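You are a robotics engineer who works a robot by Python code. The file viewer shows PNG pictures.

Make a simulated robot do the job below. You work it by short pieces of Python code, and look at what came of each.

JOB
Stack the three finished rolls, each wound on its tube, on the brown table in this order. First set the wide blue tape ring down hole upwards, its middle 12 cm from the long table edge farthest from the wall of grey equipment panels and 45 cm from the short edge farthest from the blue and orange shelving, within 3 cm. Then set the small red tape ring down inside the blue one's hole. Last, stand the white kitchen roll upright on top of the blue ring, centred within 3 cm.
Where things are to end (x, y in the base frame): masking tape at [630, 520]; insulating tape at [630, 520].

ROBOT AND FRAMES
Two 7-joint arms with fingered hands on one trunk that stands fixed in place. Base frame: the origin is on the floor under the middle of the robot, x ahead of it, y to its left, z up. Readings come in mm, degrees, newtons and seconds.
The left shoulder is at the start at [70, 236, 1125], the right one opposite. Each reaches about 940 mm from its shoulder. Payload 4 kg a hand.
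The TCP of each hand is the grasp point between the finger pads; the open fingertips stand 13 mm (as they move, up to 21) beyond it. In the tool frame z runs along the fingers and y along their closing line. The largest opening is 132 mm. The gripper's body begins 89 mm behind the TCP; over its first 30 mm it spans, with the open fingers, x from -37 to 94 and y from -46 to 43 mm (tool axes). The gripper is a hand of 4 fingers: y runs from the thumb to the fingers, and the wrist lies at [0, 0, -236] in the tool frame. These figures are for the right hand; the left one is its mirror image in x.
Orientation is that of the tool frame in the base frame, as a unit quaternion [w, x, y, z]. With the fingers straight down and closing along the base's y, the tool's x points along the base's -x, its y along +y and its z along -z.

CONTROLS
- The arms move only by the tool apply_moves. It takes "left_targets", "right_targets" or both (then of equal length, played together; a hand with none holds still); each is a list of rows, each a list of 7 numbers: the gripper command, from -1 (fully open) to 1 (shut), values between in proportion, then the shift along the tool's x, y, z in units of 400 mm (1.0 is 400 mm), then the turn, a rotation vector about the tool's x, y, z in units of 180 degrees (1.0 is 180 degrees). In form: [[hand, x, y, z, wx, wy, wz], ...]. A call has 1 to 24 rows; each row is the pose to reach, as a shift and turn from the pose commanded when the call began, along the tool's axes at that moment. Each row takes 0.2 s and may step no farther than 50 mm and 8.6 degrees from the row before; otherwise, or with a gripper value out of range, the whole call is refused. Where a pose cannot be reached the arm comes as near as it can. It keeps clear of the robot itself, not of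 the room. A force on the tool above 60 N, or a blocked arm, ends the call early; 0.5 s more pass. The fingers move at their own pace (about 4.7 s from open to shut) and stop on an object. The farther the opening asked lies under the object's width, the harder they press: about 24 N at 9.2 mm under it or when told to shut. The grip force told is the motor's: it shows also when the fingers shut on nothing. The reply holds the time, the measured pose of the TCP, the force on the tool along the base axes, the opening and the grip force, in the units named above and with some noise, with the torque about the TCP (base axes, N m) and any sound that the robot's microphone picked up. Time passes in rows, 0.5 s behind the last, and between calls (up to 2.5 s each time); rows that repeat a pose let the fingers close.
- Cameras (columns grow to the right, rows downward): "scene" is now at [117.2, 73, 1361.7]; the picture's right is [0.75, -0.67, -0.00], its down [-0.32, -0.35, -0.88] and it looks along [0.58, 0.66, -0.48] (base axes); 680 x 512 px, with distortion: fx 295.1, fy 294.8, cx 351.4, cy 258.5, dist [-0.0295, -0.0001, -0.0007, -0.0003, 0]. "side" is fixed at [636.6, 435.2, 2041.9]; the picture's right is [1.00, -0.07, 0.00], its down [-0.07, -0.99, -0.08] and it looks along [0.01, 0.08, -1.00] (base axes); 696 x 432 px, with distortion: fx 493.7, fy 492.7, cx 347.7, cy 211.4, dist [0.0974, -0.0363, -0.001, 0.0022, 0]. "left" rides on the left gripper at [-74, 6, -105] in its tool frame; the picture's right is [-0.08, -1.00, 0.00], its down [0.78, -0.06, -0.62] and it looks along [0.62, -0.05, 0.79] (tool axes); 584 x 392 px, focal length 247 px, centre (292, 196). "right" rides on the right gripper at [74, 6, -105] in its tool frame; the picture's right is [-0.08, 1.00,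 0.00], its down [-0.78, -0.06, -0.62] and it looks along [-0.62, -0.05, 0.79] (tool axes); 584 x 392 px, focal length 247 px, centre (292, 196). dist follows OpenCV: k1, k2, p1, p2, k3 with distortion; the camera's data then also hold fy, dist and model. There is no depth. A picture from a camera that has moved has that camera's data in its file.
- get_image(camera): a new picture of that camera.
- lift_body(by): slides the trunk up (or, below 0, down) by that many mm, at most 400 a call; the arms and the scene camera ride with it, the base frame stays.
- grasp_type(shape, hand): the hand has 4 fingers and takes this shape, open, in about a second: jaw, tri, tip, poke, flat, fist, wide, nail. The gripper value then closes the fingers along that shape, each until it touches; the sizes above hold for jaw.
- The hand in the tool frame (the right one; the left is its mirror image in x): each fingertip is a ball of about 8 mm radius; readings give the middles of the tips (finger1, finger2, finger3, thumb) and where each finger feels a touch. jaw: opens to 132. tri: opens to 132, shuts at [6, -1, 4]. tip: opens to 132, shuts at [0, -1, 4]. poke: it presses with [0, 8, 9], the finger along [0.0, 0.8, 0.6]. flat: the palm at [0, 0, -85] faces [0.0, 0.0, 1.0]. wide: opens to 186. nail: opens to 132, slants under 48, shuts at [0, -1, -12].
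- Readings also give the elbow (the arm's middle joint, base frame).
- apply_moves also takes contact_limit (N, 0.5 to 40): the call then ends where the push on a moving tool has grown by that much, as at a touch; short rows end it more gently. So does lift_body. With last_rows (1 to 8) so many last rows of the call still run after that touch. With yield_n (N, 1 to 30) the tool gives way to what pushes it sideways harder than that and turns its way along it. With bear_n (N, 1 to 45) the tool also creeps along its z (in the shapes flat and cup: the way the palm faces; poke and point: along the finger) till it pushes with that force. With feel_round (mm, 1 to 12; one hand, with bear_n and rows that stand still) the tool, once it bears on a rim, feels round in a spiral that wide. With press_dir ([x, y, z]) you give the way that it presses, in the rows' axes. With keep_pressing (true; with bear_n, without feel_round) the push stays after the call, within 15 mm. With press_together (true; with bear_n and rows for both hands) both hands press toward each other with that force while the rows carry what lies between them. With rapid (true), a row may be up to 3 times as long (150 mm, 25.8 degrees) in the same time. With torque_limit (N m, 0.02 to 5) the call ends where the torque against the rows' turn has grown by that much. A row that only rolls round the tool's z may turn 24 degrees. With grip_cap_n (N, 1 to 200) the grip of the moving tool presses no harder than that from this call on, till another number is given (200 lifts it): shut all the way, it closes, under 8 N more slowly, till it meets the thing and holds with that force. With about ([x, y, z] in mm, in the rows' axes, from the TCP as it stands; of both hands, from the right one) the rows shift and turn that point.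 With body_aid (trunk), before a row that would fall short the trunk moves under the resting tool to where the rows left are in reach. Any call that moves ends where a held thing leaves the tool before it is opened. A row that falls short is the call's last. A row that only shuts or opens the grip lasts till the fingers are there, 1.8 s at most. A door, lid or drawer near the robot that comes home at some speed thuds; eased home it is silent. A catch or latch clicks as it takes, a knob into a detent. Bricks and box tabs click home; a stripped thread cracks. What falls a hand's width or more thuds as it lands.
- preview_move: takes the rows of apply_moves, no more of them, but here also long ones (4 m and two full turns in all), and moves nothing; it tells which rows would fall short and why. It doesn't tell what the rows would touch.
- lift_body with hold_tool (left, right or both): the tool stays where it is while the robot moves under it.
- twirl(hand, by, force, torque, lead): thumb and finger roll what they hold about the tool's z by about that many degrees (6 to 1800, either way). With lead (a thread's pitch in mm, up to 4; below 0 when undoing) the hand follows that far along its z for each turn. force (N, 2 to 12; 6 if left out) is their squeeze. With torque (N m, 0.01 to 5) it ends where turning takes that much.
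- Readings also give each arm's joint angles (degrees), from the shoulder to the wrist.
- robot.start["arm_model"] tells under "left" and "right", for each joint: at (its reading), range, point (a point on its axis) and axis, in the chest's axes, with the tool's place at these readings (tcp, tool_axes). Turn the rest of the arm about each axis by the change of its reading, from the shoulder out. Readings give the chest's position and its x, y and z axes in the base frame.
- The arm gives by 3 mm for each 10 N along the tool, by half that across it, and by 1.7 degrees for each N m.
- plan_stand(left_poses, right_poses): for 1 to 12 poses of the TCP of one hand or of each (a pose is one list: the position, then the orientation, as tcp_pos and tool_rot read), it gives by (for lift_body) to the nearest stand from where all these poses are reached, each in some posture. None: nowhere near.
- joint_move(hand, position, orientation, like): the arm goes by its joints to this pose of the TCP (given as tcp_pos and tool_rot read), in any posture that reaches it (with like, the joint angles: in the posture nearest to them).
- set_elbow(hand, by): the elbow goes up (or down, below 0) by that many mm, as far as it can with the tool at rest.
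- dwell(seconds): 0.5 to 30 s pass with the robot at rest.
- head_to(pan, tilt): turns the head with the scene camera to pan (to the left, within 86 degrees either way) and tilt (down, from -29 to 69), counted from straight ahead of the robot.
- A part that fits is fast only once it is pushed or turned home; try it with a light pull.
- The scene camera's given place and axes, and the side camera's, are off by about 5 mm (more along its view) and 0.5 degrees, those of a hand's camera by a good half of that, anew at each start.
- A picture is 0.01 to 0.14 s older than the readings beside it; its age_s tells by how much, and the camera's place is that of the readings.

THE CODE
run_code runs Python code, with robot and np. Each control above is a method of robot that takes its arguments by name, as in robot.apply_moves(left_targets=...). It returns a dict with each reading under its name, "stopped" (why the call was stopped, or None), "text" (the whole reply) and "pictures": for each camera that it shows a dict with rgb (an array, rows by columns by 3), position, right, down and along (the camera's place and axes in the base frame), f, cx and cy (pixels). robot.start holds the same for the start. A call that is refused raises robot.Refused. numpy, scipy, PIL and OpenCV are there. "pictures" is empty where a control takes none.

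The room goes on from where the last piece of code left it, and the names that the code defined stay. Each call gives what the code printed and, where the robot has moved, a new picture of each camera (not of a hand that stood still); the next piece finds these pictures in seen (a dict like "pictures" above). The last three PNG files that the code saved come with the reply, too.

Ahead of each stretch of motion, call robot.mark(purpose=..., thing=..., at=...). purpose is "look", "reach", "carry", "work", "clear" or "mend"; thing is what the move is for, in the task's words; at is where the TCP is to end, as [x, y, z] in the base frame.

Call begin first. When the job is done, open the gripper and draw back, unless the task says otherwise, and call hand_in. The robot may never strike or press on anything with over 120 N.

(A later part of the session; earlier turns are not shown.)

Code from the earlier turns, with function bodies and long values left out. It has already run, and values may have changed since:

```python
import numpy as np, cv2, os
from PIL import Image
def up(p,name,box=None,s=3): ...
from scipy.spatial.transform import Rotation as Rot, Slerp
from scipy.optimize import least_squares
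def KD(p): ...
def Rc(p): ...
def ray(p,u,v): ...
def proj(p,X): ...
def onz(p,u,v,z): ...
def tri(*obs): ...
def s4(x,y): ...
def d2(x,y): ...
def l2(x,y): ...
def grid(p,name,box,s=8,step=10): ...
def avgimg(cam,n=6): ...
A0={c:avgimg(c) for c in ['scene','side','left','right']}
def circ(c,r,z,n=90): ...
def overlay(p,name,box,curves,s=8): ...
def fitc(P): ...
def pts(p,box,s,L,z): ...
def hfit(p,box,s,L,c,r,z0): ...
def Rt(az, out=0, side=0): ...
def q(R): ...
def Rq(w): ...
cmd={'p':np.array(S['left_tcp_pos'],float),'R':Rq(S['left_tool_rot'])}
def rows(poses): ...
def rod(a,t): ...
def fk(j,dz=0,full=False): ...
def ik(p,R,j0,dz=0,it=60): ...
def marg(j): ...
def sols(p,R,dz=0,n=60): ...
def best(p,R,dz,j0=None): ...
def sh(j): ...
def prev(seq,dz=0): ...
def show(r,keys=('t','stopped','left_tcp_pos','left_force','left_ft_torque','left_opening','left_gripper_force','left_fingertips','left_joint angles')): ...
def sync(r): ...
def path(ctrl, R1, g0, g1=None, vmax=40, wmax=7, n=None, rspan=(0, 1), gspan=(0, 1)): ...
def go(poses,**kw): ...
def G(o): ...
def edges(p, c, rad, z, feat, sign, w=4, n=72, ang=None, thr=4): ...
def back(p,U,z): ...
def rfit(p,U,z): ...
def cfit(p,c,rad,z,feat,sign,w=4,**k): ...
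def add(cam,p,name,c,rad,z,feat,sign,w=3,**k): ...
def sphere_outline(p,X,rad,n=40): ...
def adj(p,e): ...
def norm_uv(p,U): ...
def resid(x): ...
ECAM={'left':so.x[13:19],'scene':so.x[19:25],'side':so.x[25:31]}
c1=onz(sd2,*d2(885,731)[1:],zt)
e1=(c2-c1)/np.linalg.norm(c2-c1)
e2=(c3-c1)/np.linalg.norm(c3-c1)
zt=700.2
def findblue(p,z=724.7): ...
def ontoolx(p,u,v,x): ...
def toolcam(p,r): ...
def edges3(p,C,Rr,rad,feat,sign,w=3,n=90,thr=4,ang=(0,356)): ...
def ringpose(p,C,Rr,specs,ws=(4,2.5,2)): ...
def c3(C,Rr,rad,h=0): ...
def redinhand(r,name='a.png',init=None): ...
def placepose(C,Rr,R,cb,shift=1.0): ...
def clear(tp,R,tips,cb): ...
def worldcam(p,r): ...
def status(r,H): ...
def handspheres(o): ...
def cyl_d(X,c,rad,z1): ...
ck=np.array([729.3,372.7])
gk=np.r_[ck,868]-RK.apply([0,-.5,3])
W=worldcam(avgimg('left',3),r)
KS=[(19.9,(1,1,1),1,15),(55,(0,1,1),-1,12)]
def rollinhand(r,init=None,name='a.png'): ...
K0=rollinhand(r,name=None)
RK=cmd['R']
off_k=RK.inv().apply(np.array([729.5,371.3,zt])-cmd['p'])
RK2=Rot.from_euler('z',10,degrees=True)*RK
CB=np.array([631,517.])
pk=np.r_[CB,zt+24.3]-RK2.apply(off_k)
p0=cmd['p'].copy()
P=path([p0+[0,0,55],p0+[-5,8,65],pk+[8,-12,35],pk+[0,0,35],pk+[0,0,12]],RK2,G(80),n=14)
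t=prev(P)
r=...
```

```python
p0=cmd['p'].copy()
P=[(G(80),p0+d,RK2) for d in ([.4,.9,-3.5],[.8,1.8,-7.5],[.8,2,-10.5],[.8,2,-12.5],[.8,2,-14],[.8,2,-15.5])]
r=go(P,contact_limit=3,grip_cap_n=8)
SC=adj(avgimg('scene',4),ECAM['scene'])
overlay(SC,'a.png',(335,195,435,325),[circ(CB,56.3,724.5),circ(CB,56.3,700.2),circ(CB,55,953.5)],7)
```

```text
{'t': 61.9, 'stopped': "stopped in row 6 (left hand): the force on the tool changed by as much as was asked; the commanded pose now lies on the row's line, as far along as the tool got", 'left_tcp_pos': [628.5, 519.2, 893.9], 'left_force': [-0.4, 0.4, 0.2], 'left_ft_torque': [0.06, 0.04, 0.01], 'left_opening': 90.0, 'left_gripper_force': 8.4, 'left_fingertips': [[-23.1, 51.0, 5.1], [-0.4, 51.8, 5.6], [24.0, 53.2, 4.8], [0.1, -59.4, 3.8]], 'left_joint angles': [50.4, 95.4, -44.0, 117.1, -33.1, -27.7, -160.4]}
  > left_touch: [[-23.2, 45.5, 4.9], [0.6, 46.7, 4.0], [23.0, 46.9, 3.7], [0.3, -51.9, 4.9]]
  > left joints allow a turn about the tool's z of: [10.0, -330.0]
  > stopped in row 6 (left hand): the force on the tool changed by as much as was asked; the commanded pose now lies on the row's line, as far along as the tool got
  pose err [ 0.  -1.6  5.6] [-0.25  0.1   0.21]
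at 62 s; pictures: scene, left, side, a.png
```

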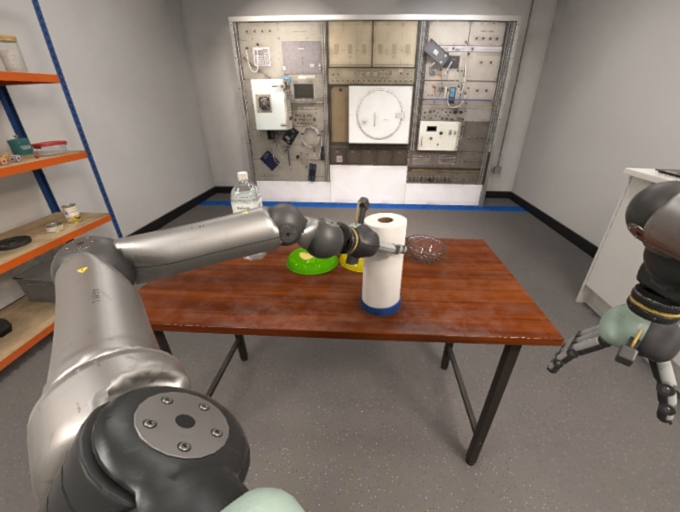

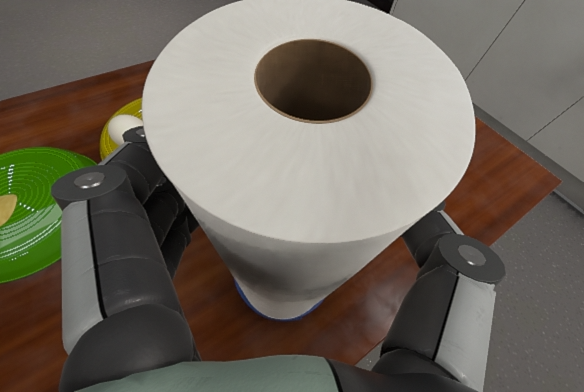

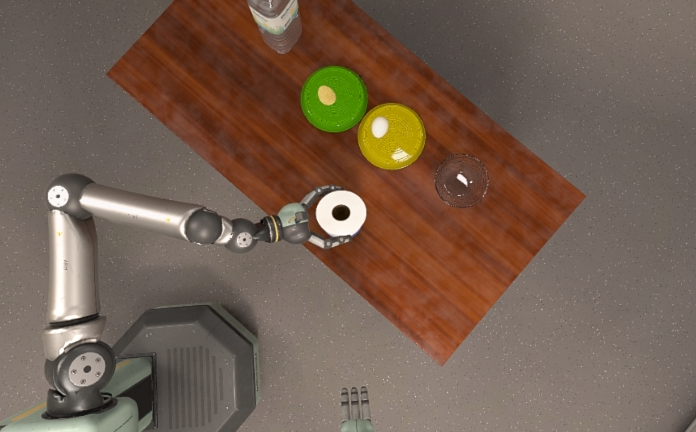

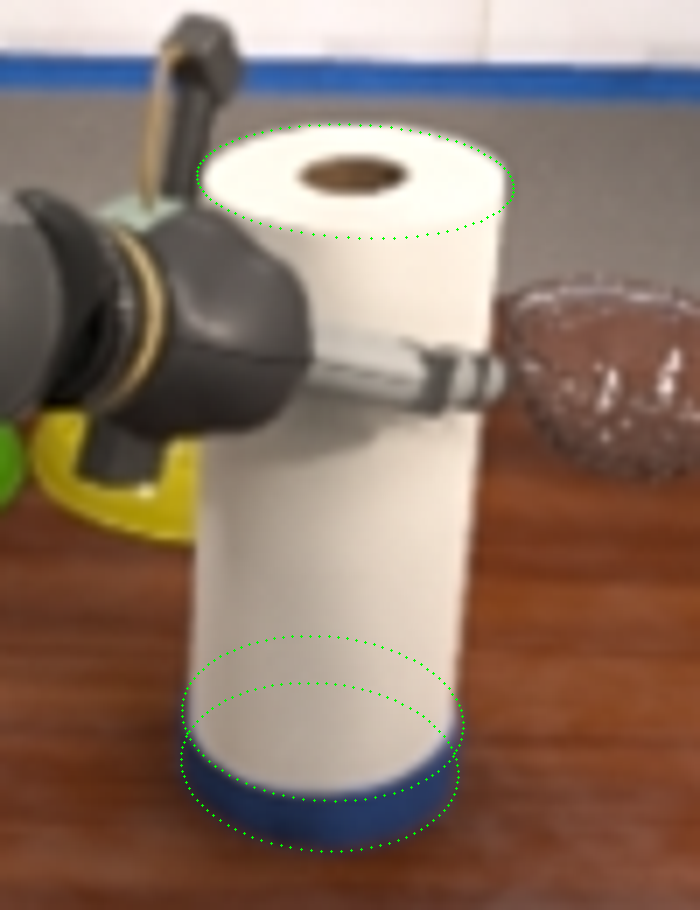

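```python
p0=cmd['p'].copy(); R_=cmd['R']; back_=p0-R_.apply([0,0,135])
Pb=path([back_],R_,-1,n=10)
t=prev(Pb); print(t,back_)
robot.mark(purpose='clear',thing='white kitchen roll',at=back_.round().tolist())
r=go([(G(108),p0,R_),(-1,p0,R_)])
free=all(x is None for x in r.get('left_touch',[None]))
if t.startswith('every') and free and r['left_opening']>128:
    r=go(Pb)
```

```text
every row is in reach [505.4149507  497.24330556 944.82125498]
{'t': 64.1, 'stopped': None, 'left_tcp_pos': [628.6, 519.2, 894.1], 'left_force': [0.2, 0.8, 0.3], 'left_ft_torque': [0.01, 0.02, 0.01], 'left_opening': 131.2, 'left_gripper_force': 0.1, 'left_fingertips': [[-22.2, 72.9, 4.1], [0.3, 74.3, 5.2], [23.3, 74.0, 4.7], [0.1, -75.9, 3.4]], 'left_joint angles': [50.4, 95.4, -44.0, 117.1, -33.0, -27.6, -160.3]}
  > left_mean force: [0.06, -0.25, -0.23]
  > left joints allow a turn about the tool's z of: [10.0, -330.0]
  pose err [0.1 0.  0.2] [-0.01  0.09  0.01]
{'t': 66.4, 'stopped': None, 'left_tcp_pos': [506.0, 497.9, 944.9], 'left_force': [-0.5, 0.6, -0.2], 'left_ft_torque': [-0.01, 0.01, -0.04], 'left_opening': 131.3, 'left_gripper_force': 0.0, 'left_fingertips': [[-22.2, 72.9, 4.1], [0.3, 74.3, 5.2], [23.3, 74.0, 4.7], [0.2, -76.2, 2.8]], 'left_joint angles': [56.8, 120.6, -46.8, 137.0, -31.6, -20.1, -146.3]}
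  > left joints allow a turn about the tool's z of: [30.0, -320.0]
  pose err [0.6 0.7 0.1] [-0.07  0.09  0.1 ]
at 66 s; pictures: scene, left, side
```

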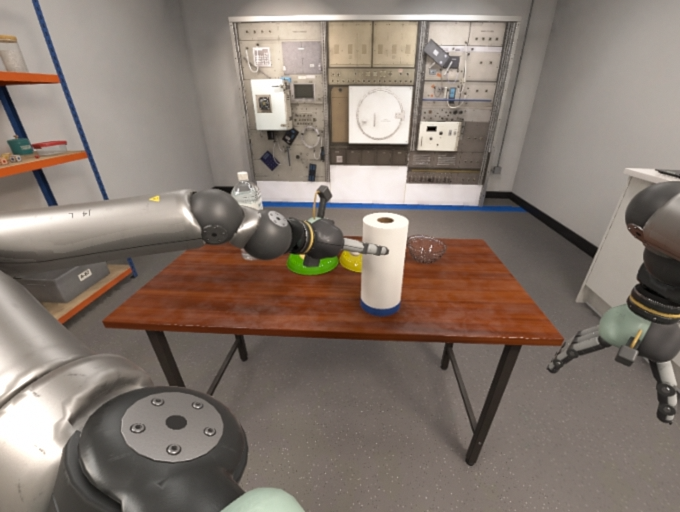

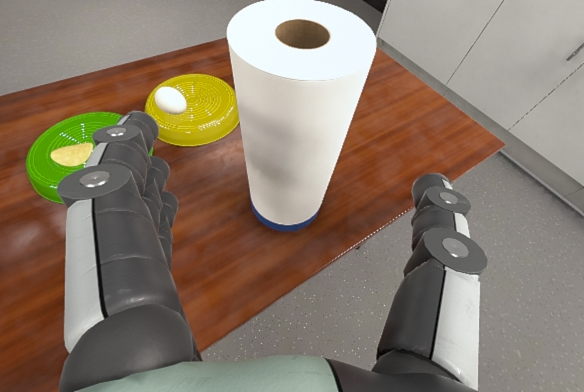

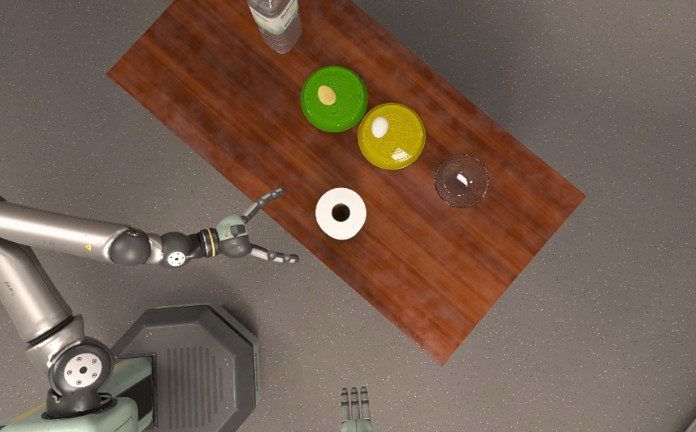

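```python
W=worldcam(avgimg('left',4),r); SDr=avgimg('side',5); SD=adj(SDr,ECAM['side'])
print('roll top hand',cfit(W,CB,20.2,953.7,(1,1,1),1,w=5)[1:],'side',cfit(SD,CB,20.2,953.7,(1,1,1),1,w=2)[1:],cfit(SD,CB,55,953.7,(1,1,1),-1,w=2)[1:])
U=edges(W,CB,56.3,700.3,(-1,0,1),-1,w=4,ang=(125,240));X=back(W,U,700.3)
cbf=least_squares(lambda c:np.linalg.norm(X[:,:2]-c,axis=1)-56.3,CB,loss='cauchy').x
print('blue',cbf.round(1),'from long edge',((cbf-c1[:2])@e2[:2]).round(1),'from short edge',((cbf-c1[:2])@e1[:2]).round(1))
overlay(W,'a.png',(190,0,410,260),[circ(CB,56.3,700.3),circ(CB,56.3,724.5),circ(CB,55,953.7)],4)
d=np.abs(SDr['rgb'].astype(int)-A0['side']['rgb']).astype(np.uint8)
Image.fromarray(np.clip(d.astype(int)*3,0,255).astype(np.uint8)).resize((1044,648)).save('b.png')
```

```text
roll top hand (array([635.4, 518.2]), np.float64(20.6), np.float64(0.13)) side (array([630.3, 516.7]), np.float64(20.1), np.float64(0.08)) (array([630.4, 516.3]), np.float64(55.9), np.float64(0.19))
blue [632.  517.8] from long edge 121.0 from short edge 452.3
at 66 s; pictures: a.png, b.png
```

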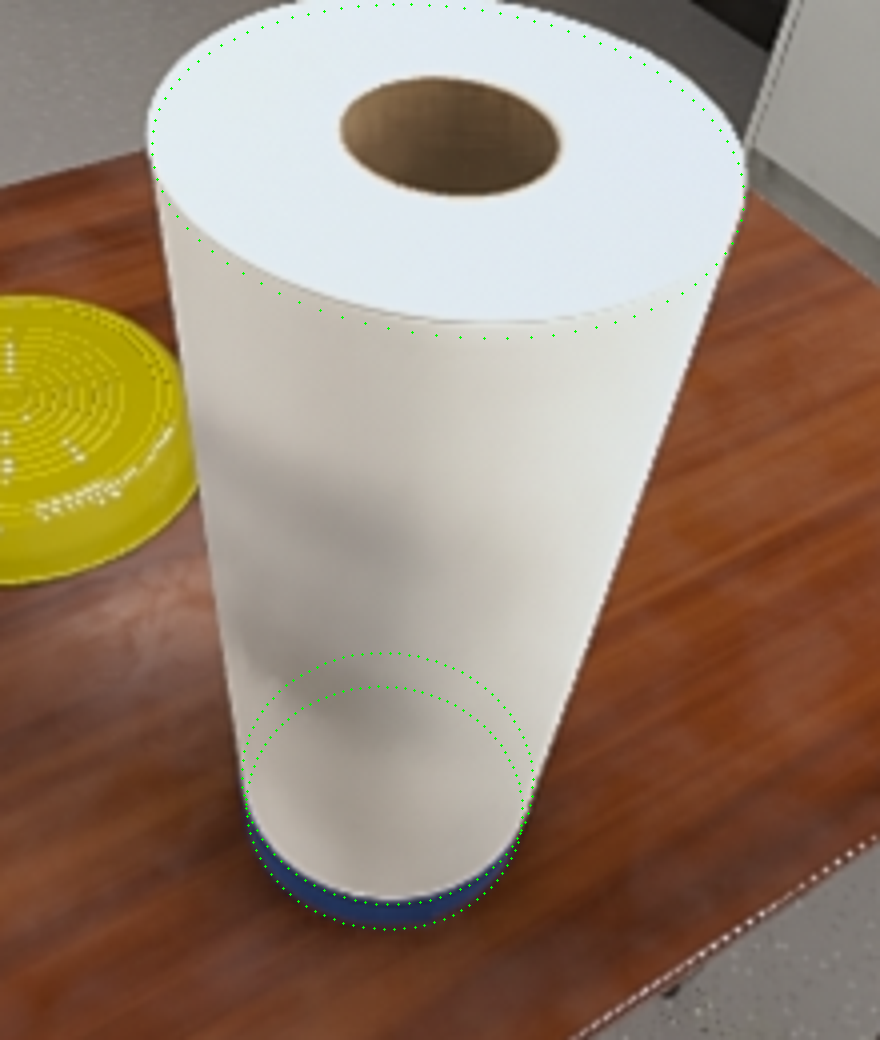

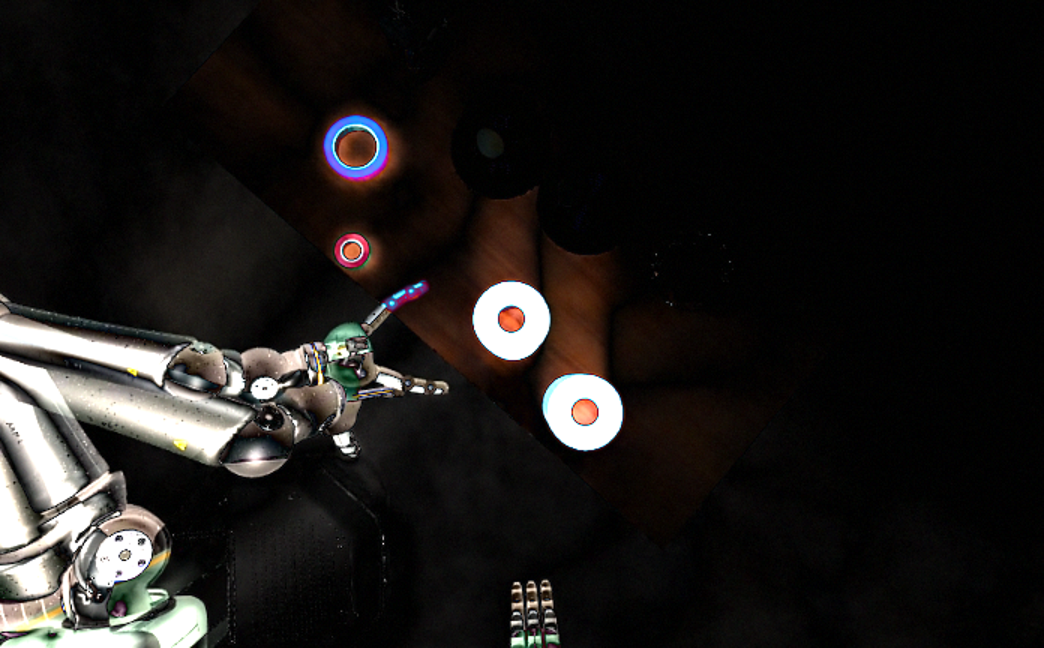

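Request:
hand_in()

```text
Handed in.
```

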